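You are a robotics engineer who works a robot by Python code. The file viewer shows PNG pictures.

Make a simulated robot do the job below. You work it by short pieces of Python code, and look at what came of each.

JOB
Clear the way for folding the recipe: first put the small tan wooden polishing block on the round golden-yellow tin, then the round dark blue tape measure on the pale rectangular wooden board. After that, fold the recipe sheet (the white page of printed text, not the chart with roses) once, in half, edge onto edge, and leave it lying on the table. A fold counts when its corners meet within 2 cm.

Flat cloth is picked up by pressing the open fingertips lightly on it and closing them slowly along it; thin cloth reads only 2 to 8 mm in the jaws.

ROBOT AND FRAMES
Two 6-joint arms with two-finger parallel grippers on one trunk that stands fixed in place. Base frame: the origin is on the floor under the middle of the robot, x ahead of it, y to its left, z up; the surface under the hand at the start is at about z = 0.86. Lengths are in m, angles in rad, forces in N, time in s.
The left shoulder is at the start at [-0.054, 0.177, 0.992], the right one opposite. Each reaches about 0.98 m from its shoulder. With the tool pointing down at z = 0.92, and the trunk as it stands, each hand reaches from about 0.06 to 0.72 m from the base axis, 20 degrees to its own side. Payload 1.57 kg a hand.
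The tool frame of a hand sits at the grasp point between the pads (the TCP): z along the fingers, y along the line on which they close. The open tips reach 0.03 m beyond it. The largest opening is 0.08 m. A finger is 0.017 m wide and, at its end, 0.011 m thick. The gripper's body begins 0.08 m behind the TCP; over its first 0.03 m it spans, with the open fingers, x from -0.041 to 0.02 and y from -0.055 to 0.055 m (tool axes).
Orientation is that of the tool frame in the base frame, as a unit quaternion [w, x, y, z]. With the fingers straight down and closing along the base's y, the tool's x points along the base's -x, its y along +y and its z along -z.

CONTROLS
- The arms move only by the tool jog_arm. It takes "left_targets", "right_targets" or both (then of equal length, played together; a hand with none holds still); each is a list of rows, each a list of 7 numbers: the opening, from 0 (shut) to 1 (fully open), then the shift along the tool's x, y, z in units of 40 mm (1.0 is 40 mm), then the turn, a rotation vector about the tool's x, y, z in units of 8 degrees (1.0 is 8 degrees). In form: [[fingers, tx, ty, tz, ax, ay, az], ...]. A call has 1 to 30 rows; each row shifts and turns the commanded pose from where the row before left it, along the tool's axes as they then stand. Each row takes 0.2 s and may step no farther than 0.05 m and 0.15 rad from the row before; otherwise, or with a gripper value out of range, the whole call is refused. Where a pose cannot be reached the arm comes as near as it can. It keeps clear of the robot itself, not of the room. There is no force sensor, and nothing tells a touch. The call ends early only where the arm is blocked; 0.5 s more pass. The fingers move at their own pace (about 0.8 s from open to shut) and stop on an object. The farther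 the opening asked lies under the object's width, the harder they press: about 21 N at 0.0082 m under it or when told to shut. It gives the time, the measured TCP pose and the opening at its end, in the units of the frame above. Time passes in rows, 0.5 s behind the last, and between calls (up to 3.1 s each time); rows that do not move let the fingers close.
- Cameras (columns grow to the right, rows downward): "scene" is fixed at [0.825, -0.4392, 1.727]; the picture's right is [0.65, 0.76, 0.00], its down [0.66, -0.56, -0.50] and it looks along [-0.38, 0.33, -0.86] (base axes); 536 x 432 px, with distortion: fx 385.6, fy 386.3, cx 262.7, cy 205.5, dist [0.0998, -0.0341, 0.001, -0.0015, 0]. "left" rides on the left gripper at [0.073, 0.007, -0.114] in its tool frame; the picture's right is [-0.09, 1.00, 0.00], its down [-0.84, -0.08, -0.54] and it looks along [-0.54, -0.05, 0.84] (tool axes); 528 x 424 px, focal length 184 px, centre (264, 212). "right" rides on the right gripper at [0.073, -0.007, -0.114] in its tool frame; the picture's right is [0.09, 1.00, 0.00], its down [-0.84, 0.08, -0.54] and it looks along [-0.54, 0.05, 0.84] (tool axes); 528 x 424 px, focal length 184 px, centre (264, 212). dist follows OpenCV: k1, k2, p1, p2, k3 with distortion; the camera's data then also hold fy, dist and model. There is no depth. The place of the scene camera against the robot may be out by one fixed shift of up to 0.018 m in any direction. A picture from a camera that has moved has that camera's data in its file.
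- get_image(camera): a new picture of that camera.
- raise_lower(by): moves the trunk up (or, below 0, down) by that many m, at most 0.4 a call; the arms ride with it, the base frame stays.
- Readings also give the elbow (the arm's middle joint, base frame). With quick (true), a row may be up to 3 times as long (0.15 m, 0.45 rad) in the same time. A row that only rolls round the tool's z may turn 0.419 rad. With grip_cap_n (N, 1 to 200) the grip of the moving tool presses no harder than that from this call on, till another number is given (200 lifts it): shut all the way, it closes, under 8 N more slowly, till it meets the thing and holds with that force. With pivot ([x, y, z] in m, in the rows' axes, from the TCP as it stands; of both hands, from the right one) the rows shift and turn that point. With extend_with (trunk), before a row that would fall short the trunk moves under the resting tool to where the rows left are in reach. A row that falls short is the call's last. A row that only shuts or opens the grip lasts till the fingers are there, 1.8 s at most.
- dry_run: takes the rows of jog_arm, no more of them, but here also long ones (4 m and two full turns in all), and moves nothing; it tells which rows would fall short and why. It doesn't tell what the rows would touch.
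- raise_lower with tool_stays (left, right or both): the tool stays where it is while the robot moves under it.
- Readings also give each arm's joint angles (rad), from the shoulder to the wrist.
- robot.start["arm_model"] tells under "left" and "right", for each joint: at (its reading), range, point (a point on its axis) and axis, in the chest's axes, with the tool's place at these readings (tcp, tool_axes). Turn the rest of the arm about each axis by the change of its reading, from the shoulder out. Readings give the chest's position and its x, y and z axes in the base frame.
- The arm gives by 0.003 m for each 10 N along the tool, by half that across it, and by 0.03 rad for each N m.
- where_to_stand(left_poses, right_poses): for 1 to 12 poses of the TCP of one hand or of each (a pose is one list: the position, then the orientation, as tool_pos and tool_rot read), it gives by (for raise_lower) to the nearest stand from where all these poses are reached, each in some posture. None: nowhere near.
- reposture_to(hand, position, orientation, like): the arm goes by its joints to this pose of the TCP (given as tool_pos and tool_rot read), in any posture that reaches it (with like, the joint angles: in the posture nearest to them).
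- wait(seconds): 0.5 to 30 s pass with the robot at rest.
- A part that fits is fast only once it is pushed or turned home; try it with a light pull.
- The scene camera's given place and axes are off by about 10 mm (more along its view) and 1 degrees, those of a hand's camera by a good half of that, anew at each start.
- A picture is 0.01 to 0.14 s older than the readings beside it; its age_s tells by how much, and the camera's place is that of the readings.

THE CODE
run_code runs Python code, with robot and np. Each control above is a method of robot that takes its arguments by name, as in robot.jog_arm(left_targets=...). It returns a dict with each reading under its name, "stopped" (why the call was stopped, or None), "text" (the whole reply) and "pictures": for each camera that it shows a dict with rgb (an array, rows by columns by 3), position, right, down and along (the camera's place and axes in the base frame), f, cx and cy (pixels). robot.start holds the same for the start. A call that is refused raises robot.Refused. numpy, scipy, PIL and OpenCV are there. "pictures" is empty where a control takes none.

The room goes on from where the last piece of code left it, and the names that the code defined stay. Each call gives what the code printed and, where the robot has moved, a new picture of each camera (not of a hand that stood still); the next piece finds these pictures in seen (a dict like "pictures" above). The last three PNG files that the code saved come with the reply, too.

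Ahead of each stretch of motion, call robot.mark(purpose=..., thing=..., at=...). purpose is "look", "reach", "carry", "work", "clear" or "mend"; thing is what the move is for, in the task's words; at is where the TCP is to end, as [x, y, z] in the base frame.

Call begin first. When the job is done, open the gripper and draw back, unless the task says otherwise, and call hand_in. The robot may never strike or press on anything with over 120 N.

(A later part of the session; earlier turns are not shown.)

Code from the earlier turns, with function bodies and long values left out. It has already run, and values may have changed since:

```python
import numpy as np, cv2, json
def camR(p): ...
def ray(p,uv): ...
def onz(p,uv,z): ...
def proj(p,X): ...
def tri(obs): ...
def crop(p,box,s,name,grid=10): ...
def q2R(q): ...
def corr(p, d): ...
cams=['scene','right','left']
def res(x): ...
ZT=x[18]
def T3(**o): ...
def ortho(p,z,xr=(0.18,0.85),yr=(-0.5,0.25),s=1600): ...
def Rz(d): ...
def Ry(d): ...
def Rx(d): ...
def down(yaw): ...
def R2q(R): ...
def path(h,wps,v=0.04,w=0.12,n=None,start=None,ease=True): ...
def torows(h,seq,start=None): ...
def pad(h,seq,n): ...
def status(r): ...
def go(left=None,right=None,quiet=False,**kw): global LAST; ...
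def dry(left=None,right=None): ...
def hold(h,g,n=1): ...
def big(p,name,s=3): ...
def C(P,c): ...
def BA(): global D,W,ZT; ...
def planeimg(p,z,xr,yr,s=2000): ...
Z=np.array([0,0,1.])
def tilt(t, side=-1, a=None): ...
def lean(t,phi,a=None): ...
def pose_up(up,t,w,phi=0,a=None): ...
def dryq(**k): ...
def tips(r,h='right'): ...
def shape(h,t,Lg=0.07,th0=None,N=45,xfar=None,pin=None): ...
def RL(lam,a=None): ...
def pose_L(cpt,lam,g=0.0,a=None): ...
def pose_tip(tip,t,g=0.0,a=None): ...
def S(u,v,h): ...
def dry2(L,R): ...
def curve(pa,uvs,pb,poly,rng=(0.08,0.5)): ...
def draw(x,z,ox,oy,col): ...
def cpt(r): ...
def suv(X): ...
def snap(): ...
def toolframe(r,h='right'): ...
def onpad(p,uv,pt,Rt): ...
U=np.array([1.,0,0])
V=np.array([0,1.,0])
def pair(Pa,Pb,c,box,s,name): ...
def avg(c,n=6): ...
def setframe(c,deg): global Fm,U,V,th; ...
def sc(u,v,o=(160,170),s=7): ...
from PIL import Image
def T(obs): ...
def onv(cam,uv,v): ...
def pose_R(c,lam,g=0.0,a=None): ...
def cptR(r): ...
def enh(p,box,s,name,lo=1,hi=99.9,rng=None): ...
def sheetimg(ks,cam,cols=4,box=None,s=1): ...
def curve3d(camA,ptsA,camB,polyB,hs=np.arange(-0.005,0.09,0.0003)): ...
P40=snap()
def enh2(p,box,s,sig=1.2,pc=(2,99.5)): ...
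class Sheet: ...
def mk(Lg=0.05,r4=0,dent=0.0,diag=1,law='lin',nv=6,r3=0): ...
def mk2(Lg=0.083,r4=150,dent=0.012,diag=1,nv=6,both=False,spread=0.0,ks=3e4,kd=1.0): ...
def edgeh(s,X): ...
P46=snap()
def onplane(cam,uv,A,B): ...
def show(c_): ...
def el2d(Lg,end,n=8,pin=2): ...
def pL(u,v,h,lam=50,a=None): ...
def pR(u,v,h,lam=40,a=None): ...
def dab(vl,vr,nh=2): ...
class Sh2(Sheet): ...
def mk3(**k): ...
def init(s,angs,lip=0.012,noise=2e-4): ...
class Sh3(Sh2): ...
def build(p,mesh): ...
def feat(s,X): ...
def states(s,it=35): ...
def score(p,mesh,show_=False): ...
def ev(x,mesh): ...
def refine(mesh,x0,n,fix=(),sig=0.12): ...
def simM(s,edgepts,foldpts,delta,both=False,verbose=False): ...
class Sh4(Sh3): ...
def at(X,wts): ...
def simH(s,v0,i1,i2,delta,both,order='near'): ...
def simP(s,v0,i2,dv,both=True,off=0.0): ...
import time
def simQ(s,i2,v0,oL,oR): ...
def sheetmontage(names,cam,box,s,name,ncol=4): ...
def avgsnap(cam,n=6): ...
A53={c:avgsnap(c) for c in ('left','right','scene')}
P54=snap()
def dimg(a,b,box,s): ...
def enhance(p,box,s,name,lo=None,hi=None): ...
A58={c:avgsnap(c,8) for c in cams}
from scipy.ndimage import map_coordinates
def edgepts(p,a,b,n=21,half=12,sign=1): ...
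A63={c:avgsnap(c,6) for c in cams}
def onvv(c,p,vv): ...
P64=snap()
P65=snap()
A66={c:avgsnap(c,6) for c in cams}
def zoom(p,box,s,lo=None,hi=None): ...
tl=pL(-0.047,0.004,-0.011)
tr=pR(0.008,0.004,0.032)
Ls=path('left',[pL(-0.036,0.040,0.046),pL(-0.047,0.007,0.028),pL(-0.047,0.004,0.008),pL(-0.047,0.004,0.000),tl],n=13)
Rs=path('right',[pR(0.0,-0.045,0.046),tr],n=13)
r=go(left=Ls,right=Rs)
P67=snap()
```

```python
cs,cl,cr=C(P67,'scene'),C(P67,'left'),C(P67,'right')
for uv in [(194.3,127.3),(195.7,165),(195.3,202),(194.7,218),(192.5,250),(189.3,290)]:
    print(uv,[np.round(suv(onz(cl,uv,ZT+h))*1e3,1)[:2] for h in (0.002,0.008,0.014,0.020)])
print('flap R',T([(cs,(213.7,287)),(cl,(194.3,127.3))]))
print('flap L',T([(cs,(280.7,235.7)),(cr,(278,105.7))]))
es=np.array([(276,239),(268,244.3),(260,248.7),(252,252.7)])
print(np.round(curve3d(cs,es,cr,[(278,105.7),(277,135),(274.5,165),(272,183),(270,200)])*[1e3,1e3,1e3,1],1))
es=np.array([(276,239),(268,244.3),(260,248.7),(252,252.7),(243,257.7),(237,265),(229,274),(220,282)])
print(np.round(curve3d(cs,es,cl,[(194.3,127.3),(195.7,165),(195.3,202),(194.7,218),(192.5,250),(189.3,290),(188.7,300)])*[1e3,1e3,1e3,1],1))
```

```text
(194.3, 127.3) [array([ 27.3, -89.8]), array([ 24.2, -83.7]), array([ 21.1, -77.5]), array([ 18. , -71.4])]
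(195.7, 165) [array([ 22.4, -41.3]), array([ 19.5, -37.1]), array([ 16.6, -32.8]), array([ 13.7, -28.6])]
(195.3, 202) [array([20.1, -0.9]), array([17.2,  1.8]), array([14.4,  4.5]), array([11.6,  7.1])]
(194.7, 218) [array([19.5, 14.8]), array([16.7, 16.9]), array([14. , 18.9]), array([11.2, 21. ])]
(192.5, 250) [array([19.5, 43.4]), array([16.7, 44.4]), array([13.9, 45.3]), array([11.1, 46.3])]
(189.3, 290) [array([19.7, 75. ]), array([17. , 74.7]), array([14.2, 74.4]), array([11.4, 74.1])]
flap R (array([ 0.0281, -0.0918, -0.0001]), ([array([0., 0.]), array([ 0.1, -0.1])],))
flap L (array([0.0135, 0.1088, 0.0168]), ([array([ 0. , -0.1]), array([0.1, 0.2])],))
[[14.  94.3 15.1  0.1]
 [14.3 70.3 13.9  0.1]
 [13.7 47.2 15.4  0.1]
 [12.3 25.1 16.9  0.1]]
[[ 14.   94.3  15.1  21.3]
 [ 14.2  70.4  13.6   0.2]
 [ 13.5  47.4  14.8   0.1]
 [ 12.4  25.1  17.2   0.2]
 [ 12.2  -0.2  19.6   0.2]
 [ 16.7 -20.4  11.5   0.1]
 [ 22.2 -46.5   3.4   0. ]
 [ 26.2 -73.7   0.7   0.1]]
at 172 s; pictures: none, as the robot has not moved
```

```python
tr=pR(0.029,0.005,-0.010)
robot.mark(purpose="mend",thing="recipe sheet: smooth the rest of the dent out of the flap",at=[float(x) for x in tr[0]])
seq=path('right',[pR(0.008,0.005,0.020),pR(0.011,0.005,0.009),pR(0.012,0.005,0.001),pR(0.012,0.005,-0.010)],n=8)
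seq+=path('right',[tr],n=9,ease=False,start=seq[-1])
r=go(right=seq)
print(suv(cptR(r)), suv(cpt(r)))
P68=snap()
crop(P68['scene'],(160,170,300,300),6,'a.png')
crop(P68['left'],(140,40,400,300),4,'b.png')
crop(P68['right'],(110,20,370,280),4,'c.png')
```

```text
left pos [ 0.4628 -0.212   0.886 ] err [ 1.5  2.  11.2] rot err [-1.85 -0.47  0.46] w 0.0001 q [-0.393, 0.634, 0.0, 2.149, 0.853, 1.251, 1.646]
right pos [ 0.5294 -0.2519  0.8882] err [-4.3 -0.7  9.8] rot err [0.91 0.67 0.58] w 0.0 q [0.374, 0.67, 0.0, 1.986, 0.731, 1.665, 1.283]
t 176.1 stopped None chest [-0.0877, 0.0002, 0.996]
[ 0.0243  0.0042 -0.0001] [-0.0453  0.0053  0.0008]
at 176 s; pictures: scene, right, a.png, b.png, c.png
```

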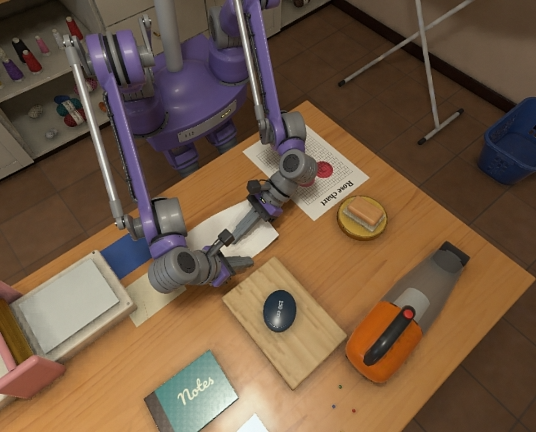

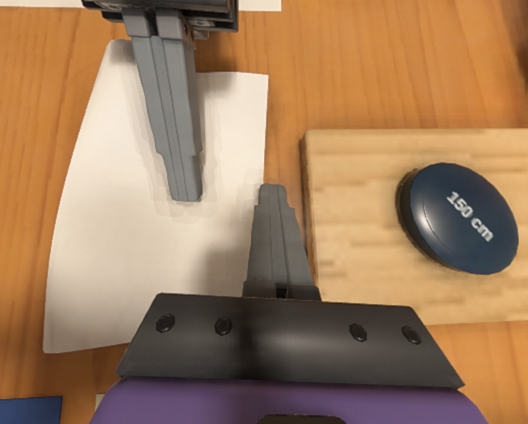

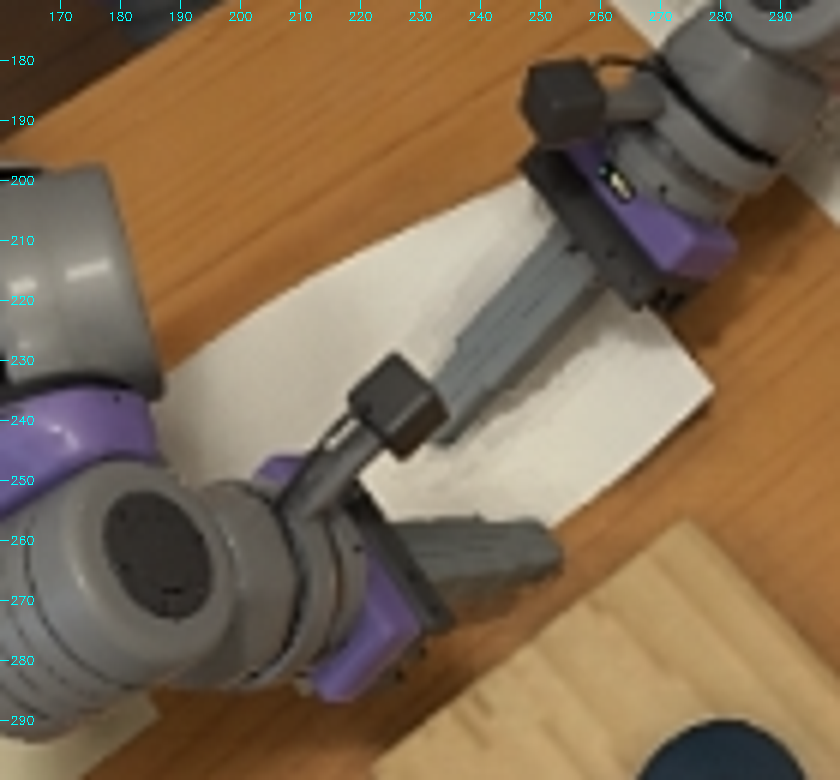

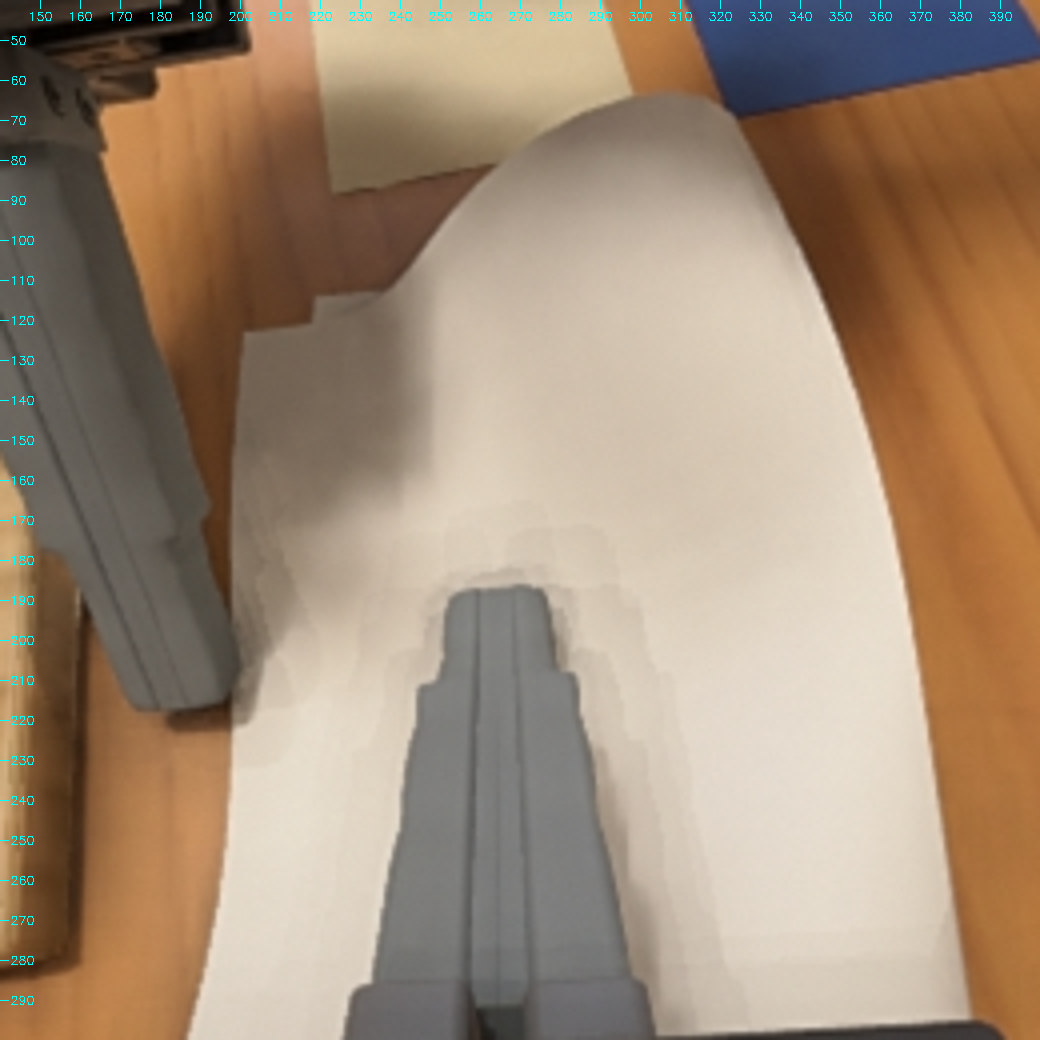

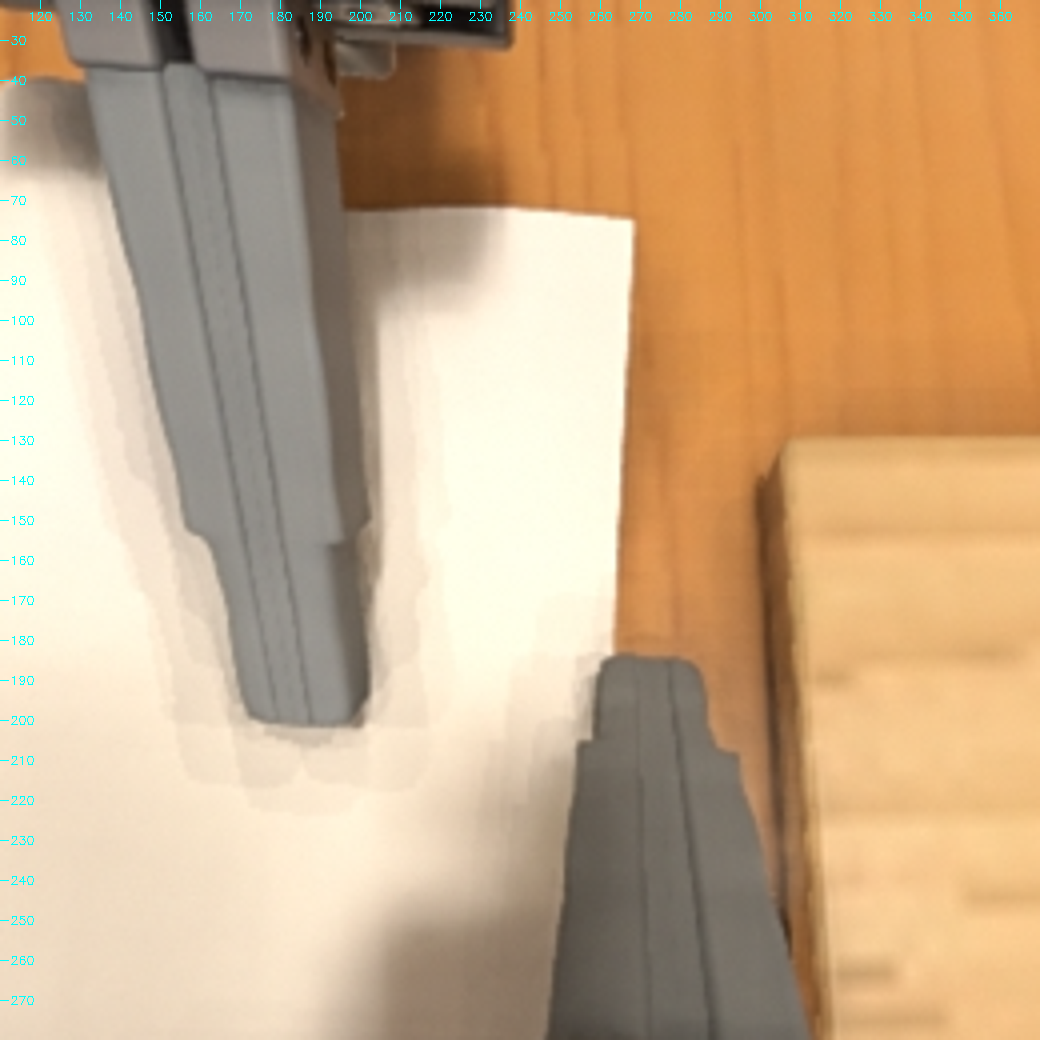

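```python
tr=pR(-0.005,-0.075,0.075)
Rs=path('right',[pR(0.025,0.004,0.000),pR(0.026,0.004,0.012),pR(0.026,0.000,0.035),pR(0.020,-0.025,0.062),tr],n=13)
robot.mark(purpose="clear",thing="recipe sheet: let go of the flap's edge",at=[float(x) for x in tr[0]])
r=go(right=Rs)
print(suv(cptR(r)), suv(cpt(r)))
P69=snap()
crop(P69['scene'],(160,170,300,300),6,'a.png')
crop(P69['left'],(140,40,400,300),4,'b.png')
crop(P69['right'],(110,20,370,280),4,'c.png')
```

```text
left pos [ 0.4631 -0.212   0.8859] err [ 1.8  2.  11.1] rot err [-1.83 -0.03  0.26] w 0.0001 q [-0.393, 0.632, 0.0, 2.147, 0.855, 1.258, 1.648]
right pos [ 0.4921 -0.3264  0.9633] err [ 0.7  0.7 -0.1] rot err [-0.09 -0.37  0.01] w 0.0 q [0.522, 0.55, 0.0, 1.827, 0.709, 1.735, 1.162]
t 179.9 stopped None chest [-0.0846, 0.0004, 0.9968]
[-0.0042 -0.0743  0.0748] [-0.0452  0.0053  0.0007]
at 180 s; pictures: scene, right, a.png, b.png, c.png
```

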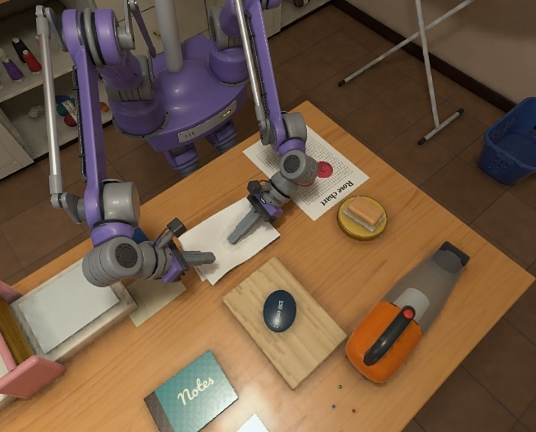

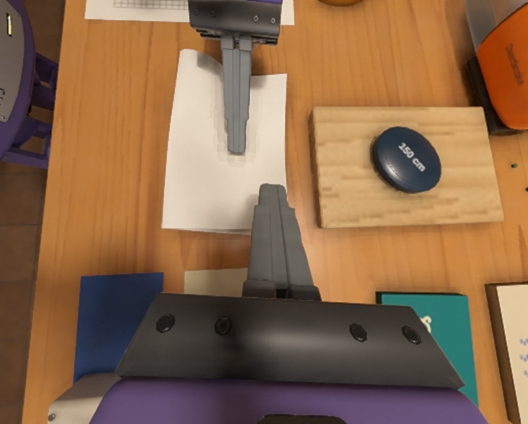

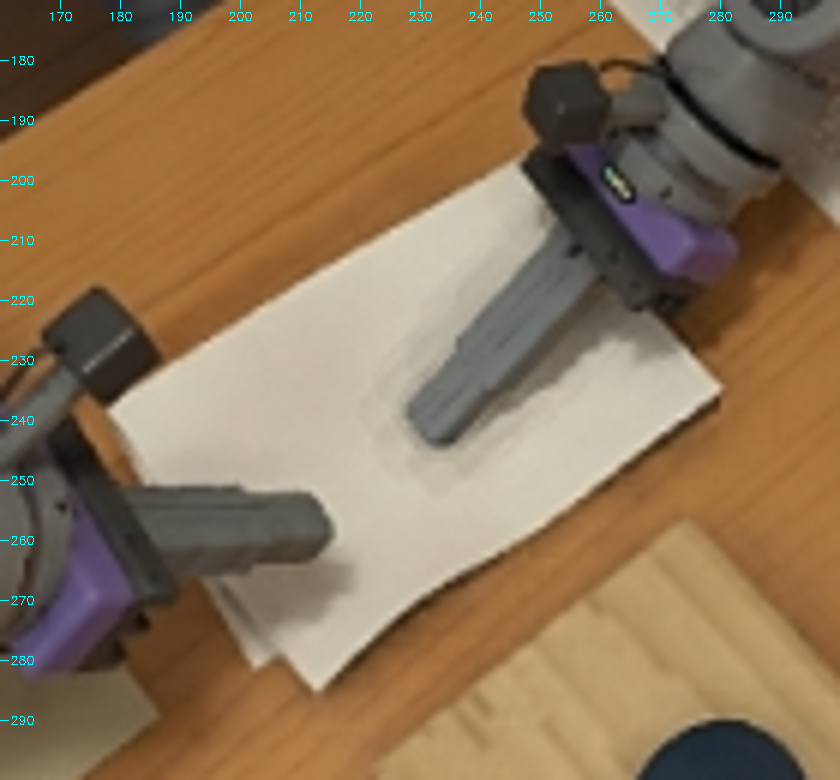

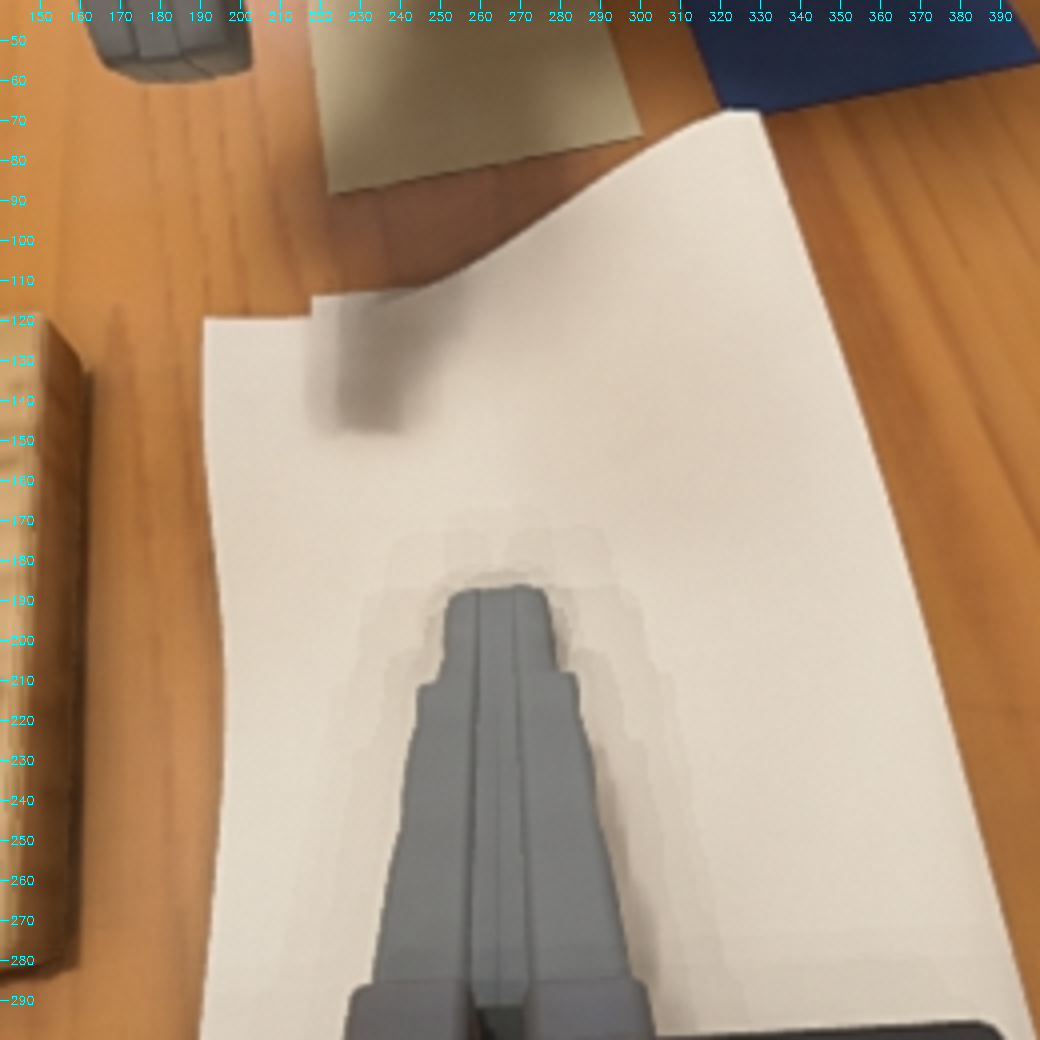

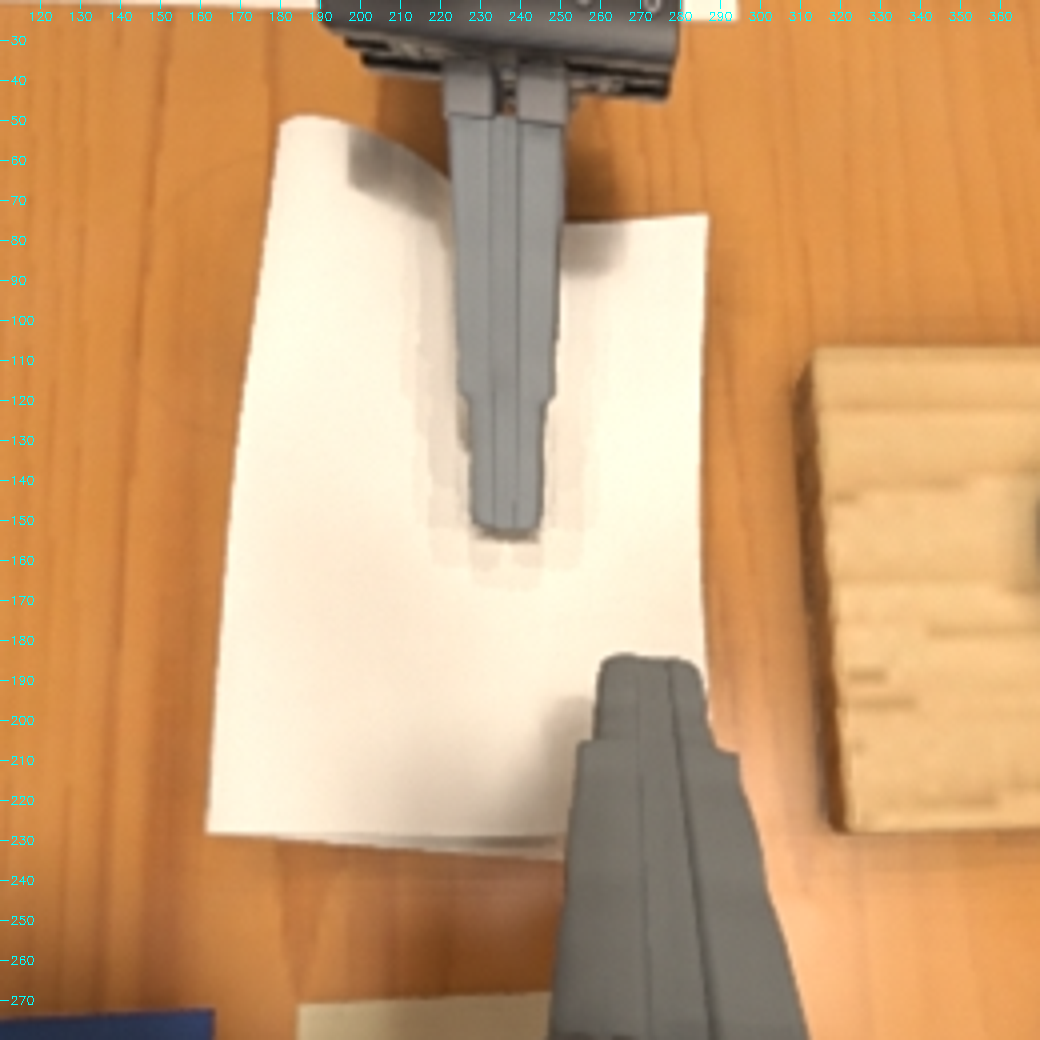

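```python
import os, scipy.sparse as sp, scipy.linalg as sla
print(os.cpu_count())
A69={c:avgsnap(c,6) for c in cams}
def outline(p,cam,seed=(-0.06,0.0,0.02),step=2.5):
    s=4; a=cv2.resize(p['rgb'].astype(np.float32),None,fx=s,fy=s,interpolation=cv2.INTER_CUBIC)
    R_,G_,B_=a[...,0],a[...,1],a[...,2]; ratio=B_/np.maximum(R_,1)
    box=np.array([S(u,v,h) for u in(-0.16,0.038) for v in(-0.118,0.128) for h in(0,0.05)]); q=proj(cam,box)*s
    hull=np.zeros(ratio.shape,np.uint8); cv2.fillConvexPoly(hull,cv2.convexHull(q.astype(np.int32)),1)
    m=((ratio>0.66)&(hull>0)).astype(np.uint8)
    cs_,_=cv2.findContours(m,cv2.RETR_EXTERNAL,cv2.CHAIN_APPROX_NONE); c=max(cs_,key=cv2.contourArea)[:,0].astype(float)
    out=[]; k=int(step*s)
    for i in range(0,len(c),k):
        t=c[(i+6)%len(c)]-c[i-6]; t/=np.linalg.norm(t)+1e-9; n=np.array([-t[1],t[0]])
        ss=np.arange(-12,12.1,0.5); xy=c[i]+ss[:,None]*n
        if xy.min()<0 or xy[:,0].max()>a.shape[1]-1 or xy[:,1].max()>a.shape[0]-1: continue
        pr=np.stack([map_coordinates(a[...,k_],[xy[:,1],xy[:,0]],order=1) for k_ in range(3)],1)
        e0,e1=pr[:6].mean(0),pr[-6:].mean(0)
        if e0[2]<e1[2]: pr=pr[::-1]; xy=xy[::-1]; e0,e1=e1,e0
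        if not(e0[0]>165 and e0[0]>e0[2]+8 and e0[2]/e0[0]>0.74 and e1[2]/max(e1[0],1)<0.56 and e1[0]>e1[1]+20): continue
        j=np.argmax(pr[:,2]<(e0[2]+e1[2])/2); out.append((xy[j]+0.5)/s)
    return np.array(out)
STATES={'56':A58,'63':A63,'66':A66,'69':A69,'64':P64,'46':P46,'40':P40,'53':A53,'54':P54}
OUT={}; tiles=[]
for k,P in STATES.items():
    OUT[k]=[]; row=[]
    for c in ('scene','left','right'):
        cam=C(P,c); o=outline(P[c],cam); OUT[k].append((cam,o))
        im=P[c]['rgb'].copy()
        for x,y in o: cv2.circle(im,(int(x),int(y)),1,(0,0,255),-1)
        ctr=np.round(proj(cam,S(-0.06,0,0.02)[None])[0]).astype(int); w=70 if c=='scene' else 140
        im=np.pad(im,((200,200),(200,200),(0,0)))[ctr[1]+200-w:ctr[1]+200+w,ctr[0]+200-w:ctr[0]+200+w]; row.append(cv2.resize(im,(280,280)))
    if k in('56','63','66','69','64'): tiles.append(np.vstack(row))
    print(k,[len(o) for _,o in OUT[k]])
Image.fromarray(np.hstack(tiles)).save('a.png')
```

```text
2
56 [83, 170, 205]
63 [77, 184, 219]
66 [83, 150, 219]
69 [63, 213, 156]
64 [71, 179, 223]
46 [93, 146, 208]
40 [94, 144, 209]
53 [80, 203, 236]
54 [83, 168, 204]
at 180 s; pictures: a.png
```

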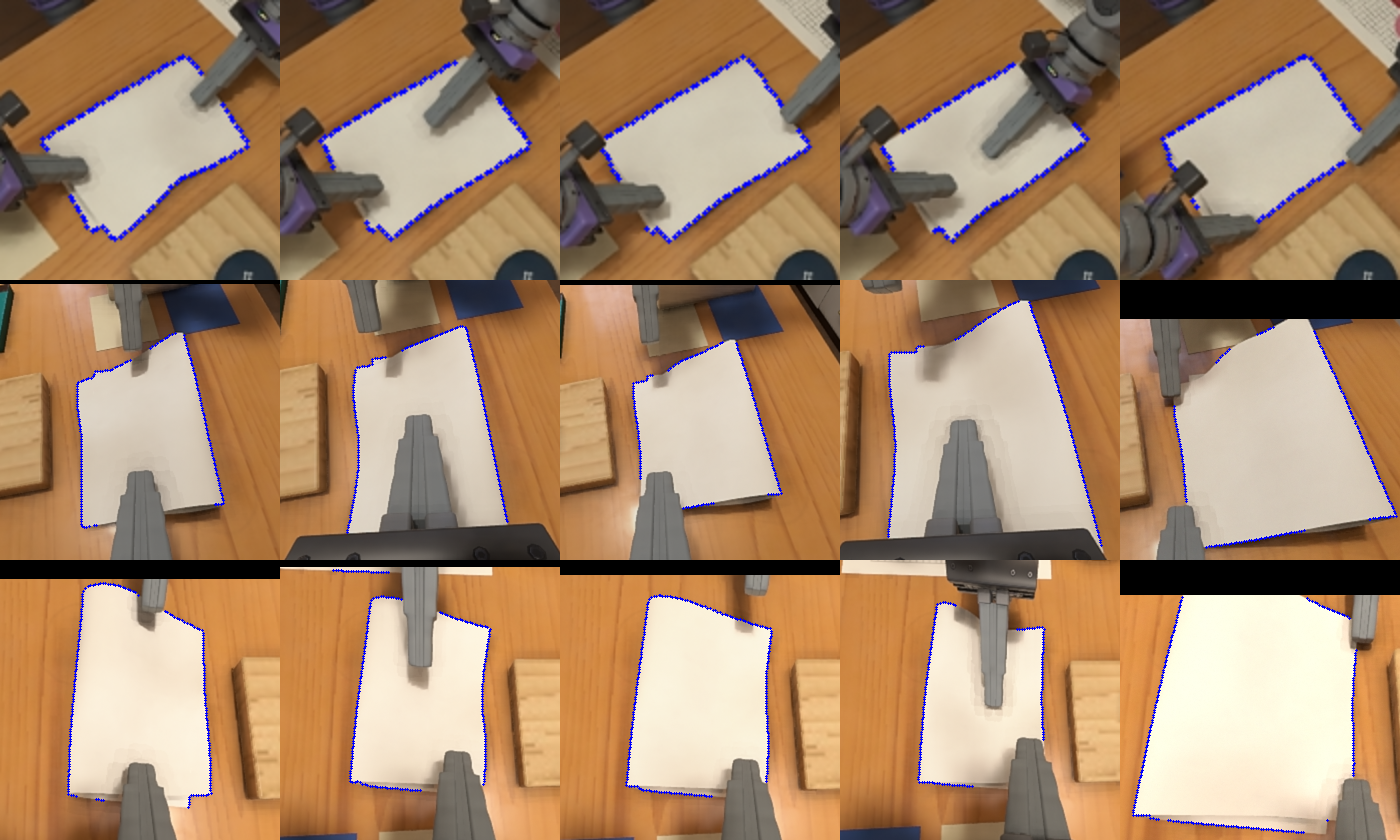

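```python
class M2:
    def __init__(s,nv=6,diag=0,nu=8):
        s.nu,s.nv,s.diag=nu,nv,diag; s.du=0.297/nu; s.dv=0.21/nv; I=s.I=lambda i,j:i*(nv+1)+j; s.N=(nu+1)*(nv+1)
        s.row=np.repeat(np.arange(nu+1),nv+1); s.col=np.tile(np.arange(nv+1),nu+1)
        s.X0=np.stack([-s.row*s.du,-0.105+s.col*s.dv,0*s.row],1).astype(float); T_=[]
        for i in range(nu):
            for j in range(nv):
                d={0:0,1:1,2:(i+j)%2,3:(i+j+1)%2}[diag]; a,b,c,e=I(i,j),I(i+1,j),I(i+1,j+1),I(i,j+1)
                T_+=[(a,b,c),(a,c,e)] if d==0 else [(a,b,e),(b,c,e)]
        ed={}
        for t in T_:
            for k in range(3): ed.setdefault(tuple(sorted((t[k],t[(k+1)%3]))),[]).append((t[k],t[(k+1)%3],t[(k+2)%3]))
        s.E=np.array(list(ed)); s.L0=np.linalg.norm(s.X0[s.E[:,0]]-s.X0[s.E[:,1]],axis=1)
        s.H=np.array([(v[0][0],v[0][1],v[0][2],v[1][2]) for v in ed.values() if len(v)==2])
        s.kw=np.linalg.norm(s.X0[s.H[:,0]]-s.X0[s.H[:,1]],axis=1)**2/(s.du*s.dv)
        s.m=np.zeros(s.N)
        for t in T_: s.m[list(t)]+=1/3/len(T_)
        s.h4=(s.row[s.H[:,0]]==nu//2)&(s.row[s.H[:,1]]==nu//2); s.h3=(s.row[s.H[:,0]]==nu//2-1)&(s.row[s.H[:,1]]==nu//2-1)
        s.sg=1; s.sg=np.sign(s.hg(s.prof([0,0,20,20,0,0,0])[s.H])[0][s.h4].mean())
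        ix=lambda A:(A[:,:,None]*3+np.arange(3)).reshape(len(A),-1); s.iE=ix(s.E); s.iH=ix(s.H); n=3*s.N
        s.fE=(s.iE[:,:,None]*n+s.iE[:,None,:]).ravel(); s.fH=(s.iH[:,:,None]*n+s.iH[:,None,:]).ravel()
        def cr(n,m=8):
            W=[]
            for t in np.linspace(0,n,n*m+1):
                k=min(int(t),n-1); f=t-k; w=np.zeros(n+3); w[k:k+4]=0.5*np.array([-f+2*f*f-f**3,2-5*f*f+3*f**3,f+4*f*f-3*f**3,-f*f+f**3])
                w[1]+=2*w[0]; w[2]-=w[0]; w[-2]+=2*w[-1]; w[-3]-=w[-1]; W.append(w[1:-1])
            return np.array(W)
        Wu,Wv=cr(nu),cr(nv); eu,ev=np.eye(nu+1),np.eye(nv+1)
        s.curves=[np.kron(Wu,ev[[0]]),np.kron(Wu,ev[[nv]]),np.kron(eu[[0]],Wv),np.kron(eu[[nu]],Wv),np.kron(eu[[nu//2]],Wv)]
        s.W=np.vstack([(c[1:]+c[:-1])/2 for c in s.curves]); s.WT=np.vstack([c[1:]-c[:-1] for c in s.curves])
        s.l0=s.L0.copy(); s.ks=1e5; s.B=0.065**3/(0.297*0.21); s.r=np.zeros(len(s.H)); s.kc=3e3; s.lin=[]; s.law='lin'; s.sd=1.0
        s.isd=(s.row[s.E[:,0]]!=s.row[s.E[:,1]])&(s.col[s.E[:,0]]!=s.col[s.E[:,1]])
        s.fl=np.where((s.row>nu//2)&(s.row<nu),0.003,0.001)
    def prof(s,angs):
        a=np.pi-np.radians(np.cumsum([0]+list(angs))); P=np.vstack([[0,0],np.cumsum(np.stack([np.cos(a),np.sin(a)],1)*s.du,0)])
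        X=s.X0.copy(); X[:,0]=P[s.row,0]; X[:,2]=P[s.row,1]+0.001; return X
    def hg(s,x):
        x0,x1,x2,x3=[x[...,k,:] for k in range(4)]; dot=lambda a,b:(a*b).sum(-1)
        crs=lambda a,b:np.stack([a[...,1]*b[...,2]-a[...,2]*b[...,1],a[...,2]*b[...,0]-a[...,0]*b[...,2],a[...,0]*b[...,1]-a[...,1]*b[...,0]],-1)
        e=x1-x0; l2=dot(e,e); le=np.sqrt(l2); n1=crs(e,x2-x0); n2=crs(x3-x0,e)
        t=s.sg*np.arctan2(dot(crs(n2,n1),e)/le,dot(n1,n2)); t=np.where(t<-2.2,t+2*np.pi,t)
        g2=n1*(le/dot(n1,n1))[...,None]; g3=n2*(le/dot(n2,n2))[...,None]; w2=(dot(x2-x0,e)/l2)[...,None]; w3=(dot(x3-x0,e)/l2)[...,None]
        return t,s.sg*np.concatenate([-(1-w2)*g2-(1-w3)*g3,-w2*g2-w3*g3,g2,g3],-1)
    def mom(s,t):
        k=s.B*s.kw; d=t-s.r
        if s.law=='lin': return 0.5*k*d*d,k*d
        a=s.law; return k*(1-np.cos(a*d))/a**2,k*np.sin(a*d)/a
    def egh(s,X,hess=False):
        n=3*s.N; ke=s.ks*np.where(s.isd,s.sd,1)
        d=X[s.E[:,0]]-X[s.E[:,1]]; l=np.sqrt((d*d).sum(1)); e=d/l[:,None]; f=ke*(l-s.l0); En=0.5*(f*(l-s.l0)).sum()
        g=np.bincount(s.iE.ravel(),np.hstack([e*f[:,None],-e*f[:,None]]).ravel(),n)
        x=X[s.H]; t,gt=s.hg(x); eb,M=s.mom(t); En+=eb.sum(); gh=gt*M[:,None]; g+=np.bincount(s.iH.ravel(),gh.ravel(),n)
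        En+=s.m@X[:,2]; g[2::3]+=s.m; p=np.minimum(X[:,2]-s.fl,0); En+=0.5*s.kc*p@p; g[2::3]+=s.kc*p; xf=X.ravel(); act=[]
        for A,b,w,one in s.lin:
            r_=A@xf-b; ww=w*((r_>0) if one else 1); En+=0.5*(ww*r_*r_).sum(); g+=A.T@(ww*r_); act.append((A,ww))
        if not hess: return En,g
        ee=e[:,:,None]*e[:,None,:]; Kk=ke[:,None,None]*ee+(f/l)[:,None,None]*(np.eye(3)-ee); Hs=np.bincount(s.fE,np.block([[Kk,-Kk],[-Kk,Kk]]).ravel(),n*n)
        t2,g2=s.hg(x[None]+1e-7*np.eye(12).reshape(12,1,4,3)); Kh=((g2*s.mom(t2)[1][...,None]-gh)/1e-7).transpose(1,0,2)
        Hs=(Hs+np.bincount(s.fH,Kh.ravel(),n*n)).reshape(n,n); Hs=(Hs+Hs.T)/2; i=np.arange(2,n,3); Hs[i,i]+=s.kc*(p<0)
        for A,ww in act: Hs+=A.T@(A*(ww*np.ones(len(A)))[:,None])
        return En,g,Hs
    def solve(s,X,it=80,rad=0.008,tol=3e-5):
        x=X.ravel().copy(); lam=0.3; Id=np.eye(len(x)); F=lambda y,h=False:s.egh(y.reshape(-1,3),h)
        for k in range(it):
            e,g,Hs=F(x,True)
            if np.abs(g).max()<tol: break
            ok=False
            for _ in range(14):
                try: cf=sla.cho_factor(Hs+lam*Id,check_finite=False)
                except Exception: lam=lam*4+0.01; continue
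                dx=-sla.cho_solve(cf,g,check_finite=False); dx*=min(1,rad/np.abs(dx).max()); y=x+dx; e2,g2=F(y)
                if e2>e:
                    cf2=sla.cho_factor(Hs+(lam+300)*Id,check_finite=False)
                    for _ in range(3):
                        y=y-sla.cho_solve(cf2,g2,check_finite=False); e2,g2=F(y)
                if e2<e: ok=True; break
                lam=lam*4+0.01
            if not ok: break
            x=y; lam=max(lam/4,1e-3)
        s.Hs=Hs; s.nit=k; s.En=e; return x.reshape(-1,3)
    def sel(s,items):
        A=np.zeros((len(items),3*s.N))
        for k,(wts,c) in enumerate(items):
            for i,w in wts: A[k,3*i+c]+=w
        return A
    def pt(s,i,v):
        c=(v+0.105)/s.dv; j=min(int(c),s.nv-1); f=c-j; i0=min(int(i),s.nu-1); g=i-i0
        return [(s.I(i0,j),(1-f)*(1-g)),(s.I(i0,j+1),f*(1-g)),(s.I(i0+1,j),(1-f)*g),(s.I(i0+1,j+1),f*g)]
    def rep(s,X):
        I=s.I; t=np.degrees(s.hg(X[s.H])[0]); q=lambda a:np.round(a*1e3).astype(int).tolist()
        return dict(ang=[int(t[(s.row[s.H[:,0]]==i)&(s.row[s.H[:,1]]==i)].mean()) for i in range(2,s.nu)],dR=q(X[I(s.nu,0)]-X[I(0,0)]),dL=q(X[I(s.nu,s.nv)]-X[I(0,s.nv)]),hf=q(X[s.row==s.nu//2,2][[0,-1]]),he=q(X[s.row==s.nu,2]))
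BM=np.array([U,V,Z]); O3=S(0,0,0)
def datares(s,X,key):
    """signed mm-like residuals (m) and their Jacobian wrt X, camera index"""
    Pn=s.W@X; Tn=s.WT@X; rs=[]; Js=[]; ci=[]
    for k,(cam,o) in enumerate(OUT[key]):
        w3=O3+Pn@BM; q=proj(cam,w3); tq=proj(cam,w3+1e-3*Tn@BM)-q; tq/=np.linalg.norm(tq,axis=1,keepdims=True)+1e-12; nq=np.stack([-tq[:,1],tq[:,0]],1)
        idx=((o[:,None]-q[None])**2).sum(-1).argmin(1); sc_=((w3[idx]-cam['position'])@cam['along'])/cam['f']
        dv_=q[idx]-o; r_=(nq[idx]*dv_).sum(1)*sc_; far=np.linalg.norm(dv_,axis=1)*sc_>0.02
        Gq=np.stack([((proj(cam,w3[idx]+1e-6*BM[c])-q[idx])*nq[idx]).sum(1)/1e-6 for c in range(3)],1)*sc_[:,None]
        wt=np.sqrt(np.minimum(sc_/0.0025,1.5))*~far
        rs.append(r_*wt); Js.append((s.W[idx][:,:,None]*Gq[:,None,:]).reshape(len(o),-1)*wt[:,None]); ci.append(np.full(len(o),k))
    return np.concatenate(rs),np.vstack(Js),np.concatenate(ci)
def geofit(s,X,key,w=30.,n=8):
    for k in range(n):
        r_,J,_=datares(s,X,key); ww=w/(1+(r_/0.002)**2)
        s.lin=[(J,J@X.ravel()-r_,ww,False)]; X=s.solve(X,it=6)
    s.lin=[]; return X,np.sqrt(np.mean(np.minimum(datares(s,X,key)[0]**2,0.004**2)))*1e3
t0=time.time(); GF={}
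for nv,dg in [(6,0),(6,1),(6,2),(6,3),(4,0),(4,1)]:
    s=M2(nv,dg); s.ks=3e3; s.r[s.h4]=0.5
    for key in ('66','56'):
        X,e=geofit(s,s.prof([0,0,72,115,6,0,0]),key,w=300.); GF[nv,dg,key]=X
        dl=(np.linalg.norm(X[s.E[:,0]]-X[s.E[:,1]],axis=1)-s.L0)*1e3; o=np.argsort(dl)[:7]
        print(nv,dg,key,round(e,2),s.rep(X),[(f"{s.row[s.E[k,0]]}{s.col[s.E[k,0]]}-{s.row[s.E[k,1]]}{s.col[s.E[k,1]]}",round(dl[k],1)) for k in o])
print(time.time()-t0)
```

```text
6 0 66 0.55 {'ang': [1, 58, 110, 23, 1, -24], 'dR': [21, 13, -2], 'dL': [9, 8, 10], 'hf': [36, 31], 'he': [1, 10, 14, 13, 5, 7, 11]} [('84-85', np.float64(-0.5)), ('72-83', np.float64(-0.4)), ('83-84', np.float64(-0.3)), ('85-86', np.float64(-0.3)), ('73-84', np.float64(-0.3)), ('74-84', np.float64(-0.3)), ('50-61', np.float64(-0.2))]
6 0 56 0.92 {'ang': [5, 52, 106, 17, 9, 7], 'dR': [22, 16, 0], 'dL': [0, 13, 0], 'hf': [42, 29], 'he': [1, 4, 4, 2, 2, 3, 1]} [('82-83', np.float64(-0.7)), ('83-84', np.float64(-0.6)), ('84-85', np.float64(-0.6)), ('85-86', np.float64(-0.5)), ('81-82', np.float64(-0.4)), ('45-56', np.float64(-0.4)), ('80-81', np.float64(-0.3))]
6 1 66 0.59 {'ang': [0, 51, 120, 25, 0, 5], 'dR': [14, 9, -14], 'dL': [7, 5, 11], 'hf': [32, 30], 'he': [1, 11, 14, 10, 7, 8, 12]} [('81-82', np.float64(-0.6)), ('82-83', np.float64(-0.4)), ('72-82', np.float64(-0.4)), ('56-65', np.float64(-0.4)), ('74-83', np.float64(-0.4)), ('80-81', np.float64(-0.4)), ('36-45', np.float64(-0.4))]
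6 1 56 0.86 {'ang': [3, 56, 119, 20, 8, 4], 'dR': [23, 14, 0], 'dL': [-1, 13, 0], 'hf': [40, 30], 'he': [1, 4, 4, 2, 2, 3, 1]} [('81-82', np.float64(-0.7)), ('82-83', np.float64(-0.5)), ('80-81', np.float64(-0.5)), ('83-84', np.float64(-0.4)), ('46-56', np.float64(-0.4)), ('84-85', np.float64(-0.3)), ('85-86', np.float64(-0.3))]
6 2 66 0.62 {'ang': [1, 54, 110, 19, 0, 6], 'dR': [17, 11, -7], 'dL': [7, 7, 11], 'hf': [35, 31], 'he': [1, 11, 12, 10, 7, 9, 12]} [('83-84', np.float64(-0.6)), ('82-83', np.float64(-0.6)), ('40-50', np.float64(-0.4)), ('50-60', np.float64(-0.4)), ('80-81', np.float64(-0.4)), ('81-82', np.float64(-0.4)), ('73-83', np.float64(-0.4))]
6 2 56 0.84 {'ang': [5, 51, 111, 16, 3, 3], 'dR': [23, 15, 0], 'dL': [-1, 14, 0], 'hf': [42, 30], 'he': [1, 4, 3, 3, 2, 3, 1]} [('82-83', np.float64(-0.5)), ('83-84', np.float64(-0.5)), ('80-81', np.float64(-0.5)), ('81-82', np.float64(-0.5)), ('85-86', np.float64(-0.4)), ('84-85', np.float64(-0.4)), ('46-56', np.float64(-0.4))]
6 3 66 0.6 {'ang': [0, 50, 117, 21, -2, 8], 'dR': [16, 11, -10], 'dL': [6, 6, 11], 'hf': [34, 30], 'he': [1, 11, 15, 9, 7, 9, 12]} [('81-82', np.float64(-0.6)), ('72-82', np.float64(-0.6)), ('82-83', np.float64(-0.6)), ('74-83', np.float64(-0.3)), ('36-45', np.float64(-0.3)), ('40-50', np.float64(-0.3)), ('70-81', np.float64(-0.3))]
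6 3 56 0.91 {'ang': [3, 51, 114, 13, 7, 7], 'dR': [23, 14, 0], 'dL': [-1, 13, 0], 'hf': [41, 29], 'he': [1, 4, 5, 2, 2, 3, 1]} [('81-82', np.float64(-0.7)), ('82-83', np.float64(-0.7)), ('84-85', np.float64(-0.6)), ('83-84', np.float64(-0.6)), ('72-82', np.float64(-0.4)), ('80-81', np.float64(-0.3)), ('85-86', np.float64(-0.3))]
4 0 66 0.55 {'ang': [1, 53, 112, 21, 0, -22], 'dR': [19, 12, -5], 'dL': [7, 8, 11], 'hf': [36, 31], 'he': [1, 13, 13, 4, 12]} [('83-84', np.float64(-0.4)), ('71-82', np.float64(-0.4)), ('82-83', np.float64(-0.4)), ('50-61', np.float64(-0.2)), ('40-50', np.float64(-0.2)), ('33-43', np.float64(-0.2)), ('80-81', np.float64(-0.2))]
4 0 56 0.97 {'ang': [4, 52, 104, 15, 9, 6], 'dR': [22, 15, 0], 'dL': [1, 12, -6], 'hf': [42, 29], 'he': [1, 4, 2, 2, 1]} [('82-83', np.float64(-0.8)), ('83-84', np.float64(-0.7)), ('81-82', np.float64(-0.7)), ('43-54', np.float64(-0.4)), ('80-81', np.float64(-0.4)), ('70-81', np.float64(-0.4)), ('32-43', np.float64(-0.3))]
4 1 66 0.6 {'ang': [0, 49, 121, 26, 0, 2], 'dR': [11, 8, -6], 'dL': [8, 4, 11], 'hf': [31, 30], 'he': [1, 15, 10, 7, 12]} [('54-63', np.float64(-0.5)), ('81-82', np.float64(-0.5)), ('73-82', np.float64(-0.4)), ('72-82', np.float64(-0.4)), ('80-81', np.float64(-0.4)), ('34-43', np.float64(-0.3)), ('71-81', np.float64(-0.3))]
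4 1 56 0.95 {'ang': [4, 54, 124, 20, 6, 3], 'dR': [21, 13, 0], 'dL': [0, 11, 0], 'hf': [40, 30], 'he': [1, 4, 2, 2, 1]} [('80-81', np.float64(-0.7)), ('81-82', np.float64(-0.6)), ('44-54', np.float64(-0.5)), ('82-83', np.float64(-0.5)), ('70-71', np.float64(-0.3)), ('83-84', np.float64(-0.3)), ('31-40', np.float64(-0.3))]
1.857788324356079
at 180 s; pictures: none, as the robot has not moved
```

```python
class Fit:
    def __init__(F,nv,dg,keys,rows=6,law='lin'):
        s=F.s=M2(nv,dg); s.law=law; F.keys=keys
        F.ei=np.where((s.row[s.E].min(1)>=rows))[0]
        F.names=['lnB','r4','r3','lnks','lnsd']; p0=[np.log(0.065**3/0.06237),0.5,0.,np.log(5e4),0.]; sg=[0.7,1.0,0.3,1.5,1.5]
        F.off={}
        for k in keys:
            F.off[k]=len(p0); p0+=[0.001,-0.1055,0.002]; sg+=[0.002,0.003,0.002]
            if k in PIN: p0+=PIN[k]['p0']; sg+=[0.006]*len(PIN[k]['p0'])
        F.oe=len(p0); p0+=[0.]*len(F.ei); sg+=[0.002]*len(F.ei)
        F.p0=np.array(p0); F.sg=np.array(sg); F.p=F.p0.copy(); F.X={}
    def setup(F,p,k):
        s=F.s; s.B=np.exp(p[0]); s.r[:]=0; s.r[s.h4]=p[1]; s.r[s.h3]=p[2]; s.ks=np.exp(p[3]); s.sd=np.exp(p[4]); s.l0=s.L0.copy(); s.l0[F.ei]+=p[F.oe:]
        o=F.off[k]; I=s.I
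        if not hasattr(F,'A'): F.A={}
        if k not in F.A:
            F.A[k]=[s.sel([([(I(0,0),1)],0),([(I(0,0),1)],1),([(I(0,s.nv),1)],0)])]
            if k in PIN: F.A[k]+=[s.sel([(s.pt(i,v),2) for i,v in PIN[k]['z']]),s.sel([(s.pt(i,v),c) for i,v in PIN[k]['xy'] for c in(0,1)])]
        A=F.A[k]; s.lin=[(A[0],p[o:o+3],300.,False)]
        if k in PIN: s.lin+=[(A[1],np.full(len(A[1]),PIN[k]['h']),3e3,True),(A[2],p[o+3:o+3+len(A[2])],3e3,False)]
    def evalp(F,p,X0,jac=True,it=40):
        s=F.s; R_=[]; J_=[]; X={}
        for k in F.keys:
            F.setup(p,k); X[k]=s.solve(X0[k],it=it); r_,J,ci=datares(s,X[k],k); w=1/np.sqrt(1+(r_/0.003)**2)/0.001/np.sqrt(6)
            R_.append(r_*w)
            if jac:
                _,g,Hs=s.egh(X[k],True); Dg=np.zeros((len(g),len(p)))
                for i in list(range(5))+list(range(F.off[k],F.off[k]+3+(len(PIN[k]['p0']) if k in PIN else 0)))+list(range(F.oe,len(p))):
                    q=p.copy(); h=1e-4*F.sg[i]; q[i]+=h; F.setup(q,k); Dg[:,i]=(s.egh(X[k])[1]-g)/h
                J_.append((J*w[:,None])@np.linalg.solve(Hs+0.05*np.eye(len(g)),-Dg))
        z=(p-F.p0)/F.sg; pw=np.ones(len(p)); ze=z[F.oe:]
        pw[F.oe:]=np.where(ze>0,8,np.sqrt(2*(np.sqrt(ze**2+0.09)-0.3)+1e-12)/(np.abs(ze)+1e-9)*1.2+1e-3)
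        r_=np.concatenate(R_+[z*pw]); 
        return r_,(np.vstack(J_+[np.diag(np.maximum(pw,0.3)/F.sg)]) if jac else None),X
    def run(F,n=20):
        r_,J,F.X=F.evalp(F.p,F.X,it=80); mu=3.
        for _ in range(n):
            Js=J*F.sg; ok=False
            for _ in range(5):
                dz=-np.linalg.solve(Js.T@Js+mu*np.eye(len(F.p)),Js.T@r_); dz*=min(1,1.0/np.abs(dz).max()); q=F.p+dz*F.sg
                r2,_,X2=F.evalp(q,F.X,False)
                if r2@r2<r_@r_: ok=True; break
                mu*=5
            if not ok: break
            gain=r_@r_-r2@r2; F.p=q; r_,J,F.X=F.evalp(q,X2); mu=max(mu/4,0.2)
            if gain<0.15: break
        F.c=r_@r_; return F
    def show(F):
        s=F.s; p=F.p; d=p[F.oe:]*1e3; o=np.argsort(d)[:6]; nm=lambda k:f"{s.row[s.E[k,0]]}{s.col[s.E[k,0]]}-{s.row[s.E[k,1]]}{s.col[s.E[k,1]]}"
        print(f"nv{s.nv} dg{s.diag} cost {F.c:.0f} c={(np.exp(p[0])*0.06237)**(1/3):.3f} r4={np.degrees(p[1]):.0f} r3={np.degrees(p[2]):.0f} ks={np.exp(p[3]):.0f} sd={np.exp(p[4]):.2f}",' '.join(f"{nm(F.ei[k])}:{d[k]:.1f}" for k in o if d[k]<-0.4))
    def free(F,p=None,X=None):
        p=F.p if p is None else p; k=F.keys[0]; F.setup(p,k); F.s.lin=F.s.lin[:1]; return F.s.solve(F.X[k] if X is None else X,it=200)
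PIN={'69':dict(z=[(6.05,0.0),(6.6,0.0)],xy=[(6.3,0.0)],h=0.003,p0=[-0.045,0.005])}
FITS=[]; t0=time.time(); rng=np.random.default_rng(0)
for nv,dg in [(6,0),(6,1),(6,2),(6,3),(4,0),(4,1),(4,2),(4,3)]:
    best=None
    for tr_ in range(3):
        F=Fit(nv,dg,['66']); s=F.s; s.ks=2e3; s.r[s.h4]=0.5
        X,e=geofit(s,s.prof([0,0,68,115,10,0,0]),'66',w=1000.); F.X={'66':X}
        dl=np.linalg.norm(X[s.E[:,0]]-X[s.E[:,1]],axis=1)-s.L0
        F.p[F.oe:]=np.minimum(dl[F.ei],0)*[1,2,1][tr_]-(tr_==2)*rng.exponential(0.0007,len(F.ei)); F.run(20)
        if best is None or F.c<best.c: best=F
    best.show(); q=best.p.copy(); q[best.oe:]=0; print('    now',best.s.rep(best.X['66']),'\n    undented',best.s.rep(best.free(q))); FITS.append(best)
    if time.time()-t0>240: break
print(time.time()-t0)
```

```text
nv6 dg0 cost 64 c=0.078 r4=81 r3=43 ks=46080 sd=1.05 62-72:-2.7 72-83:-1.7 72-82:-1.1 84-85:-1.0 75-85:-0.8 83-84:-0.7
    now {'ang': [0, 63, 110, 14, 9, -21], 'dR': [21, 13, 1], 'dL': [12, 7, 8], 'hf': [38, 31], 'he': [2, 7, 16, 5, 1, 4, 9]} 
    undented {'ang': [0, 64, 111, 13, 2, -1], 'dR': [24, 10, 0], 'dL': [10, 10, 1], 'hf': [39, 31], 'he': [1, 1, 1, 1, 1, 1, 2]}
nv6 dg1 cost 269 c=0.068 r4=66 r3=6 ks=76379 sd=1.04 72-81:-2.7 75-85:-2.1 73-74:-1.0 65-75:-0.8 61-70:-0.7 72-73:-0.7
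    now {'ang': [1, 29, 116, 26, 17, -25], 'dR': [-13, -12, 2], 'dL': [5, -19, 0], 'hf': [11, 36], 'he': [3, 7, 21, 21, 17, 14, 1]} 
    undented {'ang': [1, 29, 118, 28, 9, 0], 'dR': [-12, -14, 2], 'dL': [8, -14, 0], 'hf': [12, 33], 'he': [3, 2, 1, 1, 1, 1, 1]}
nv6 dg2 cost 67 c=0.062 r4=44 r3=22 ks=176386 sd=1.56 75-84:-1.1 61-71:-1.0 75-85:-1.0 66-75:-0.9 63-73:-0.9 66-76:-0.8
    now {'ang': [0, 65, 107, 27, -4, -10], 'dR': [17, 9, 0], 'dL': [16, 1, 12], 'hf': [35, 34], 'he': [1, 12, 18, 5, 1, 7, 13]} 
    undented {'ang': [0, 62, 106, 28, 6, -2], 'dR': [12, 0, 0], 'dL': [12, 0, 0], 'hf': [34, 34], 'he': [1, 1, 1, 1, 1, 1, 1]}
nv6 dg3 cost 79 c=0.070 r4=44 r3=13 ks=109255 sd=1.16 72-83:-0.8 76-85:-0.7 83-84:-0.7 84-85:-0.7 65-74:-0.6 62-72:-0.6
    now {'ang': [0, 59, 109, 35, -7, -5], 'dR': [13, 5, 1], 'dL': [13, 1, 13], 'hf': [34, 32], 'he': [2, 10, 16, 10, 7, 9, 14]} 
    undented {'ang': [0, 51, 105, 34, 13, 2], 'dR': [2, 0, 0], 'dL': [2, 0, 0], 'hf': [30, 30], 'he': [1, 1, 1, 1, 1, 1, 1]}
nv4 dg0 cost 148 c=0.057 r4=58 r3=21 ks=51697 sd=1.05 71-72:-1.3 70-71:-1.3 71-81:-0.9 61-71:-0.5
    now {'ang': [0, 41, 110, 20, 2, -10], 'dR': [16, 20, 2], 'dL': [-6, 17, 0], 'hf': [38, 18], 'he': [3, 15, 12, 1, 1]} 
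    undented {'ang': [0, 44, 112, 19, -2, -9], 'dR': [21, 19, 0], 'dL': [-4, 18, 0], 'hf': [40, 19], 'he': [1, 1, 1, 1, 1]}
nv4 dg1 cost 205 c=0.085 r4=106 r3=36 ks=43576 sd=1.74 63-73:-1.4 73-83:-0.9 70-80:-0.5 81-82:-0.5 73-82:-0.5
    now {'ang': [0, 45, 125, 5, 4, 11], 'dR': [4, -6, 6], 'dL': [13, -8, 3], 'hf': [24, 34], 'he': [7, 10, 9, 1, 4]} 
    undented {'ang': [0, 46, 127, 9, 1, -1], 'dR': [5, -7, 0], 'dL': [15, -7, 0], 'hf': [24, 34], 'he': [1, 1, 1, 1, 1]}
nv4 dg2 cost 67 c=0.071 r4=49 r3=16 ks=63325 sd=1.12 71-82:-1.9 64-73:-1.5 61-71:-1.2 62-72:-0.9 72-82:-0.8 82-83:-0.8
    now {'ang': [0, 60, 110, 31, -11, -6], 'dR': [15, 6, 0], 'dL': [13, 1, 12], 'hf': [35, 33], 'he': [1, 14, 11, 7, 13]} 
    undented {'ang': [0, 52, 107, 31, 5, 0], 'dR': [5, -1, 4], 'dL': [6, -1, 2], 'hf': [31, 31], 'he': [5, 4, 2, 1, 3]}
nv4 dg3 cost 114 c=0.082 r4=75 r3=26 ks=87615 sd=1.29 61-70:-1.4 74-83:-1.0 61-72:-0.8 64-74:-0.6 72-82:-0.5 71-81:-0.5
    now {'ang': [0, 51, 115, 22, 1, -1], 'dR': [8, 4, 0], 'dL': [8, 1, 9], 'hf': [31, 30], 'he': [1, 16, 10, 12, 10]} 
    undented {'ang': [0, 51, 115, 21, 8, 2], 'dR': [7, 0, 2], 'dL': [7, 0, 2], 'hf': [30, 30], 'he': [3, 3, 3, 3, 3]}
28.65921640396118
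at 180 s; pictures: none, as the robot has not moved
```

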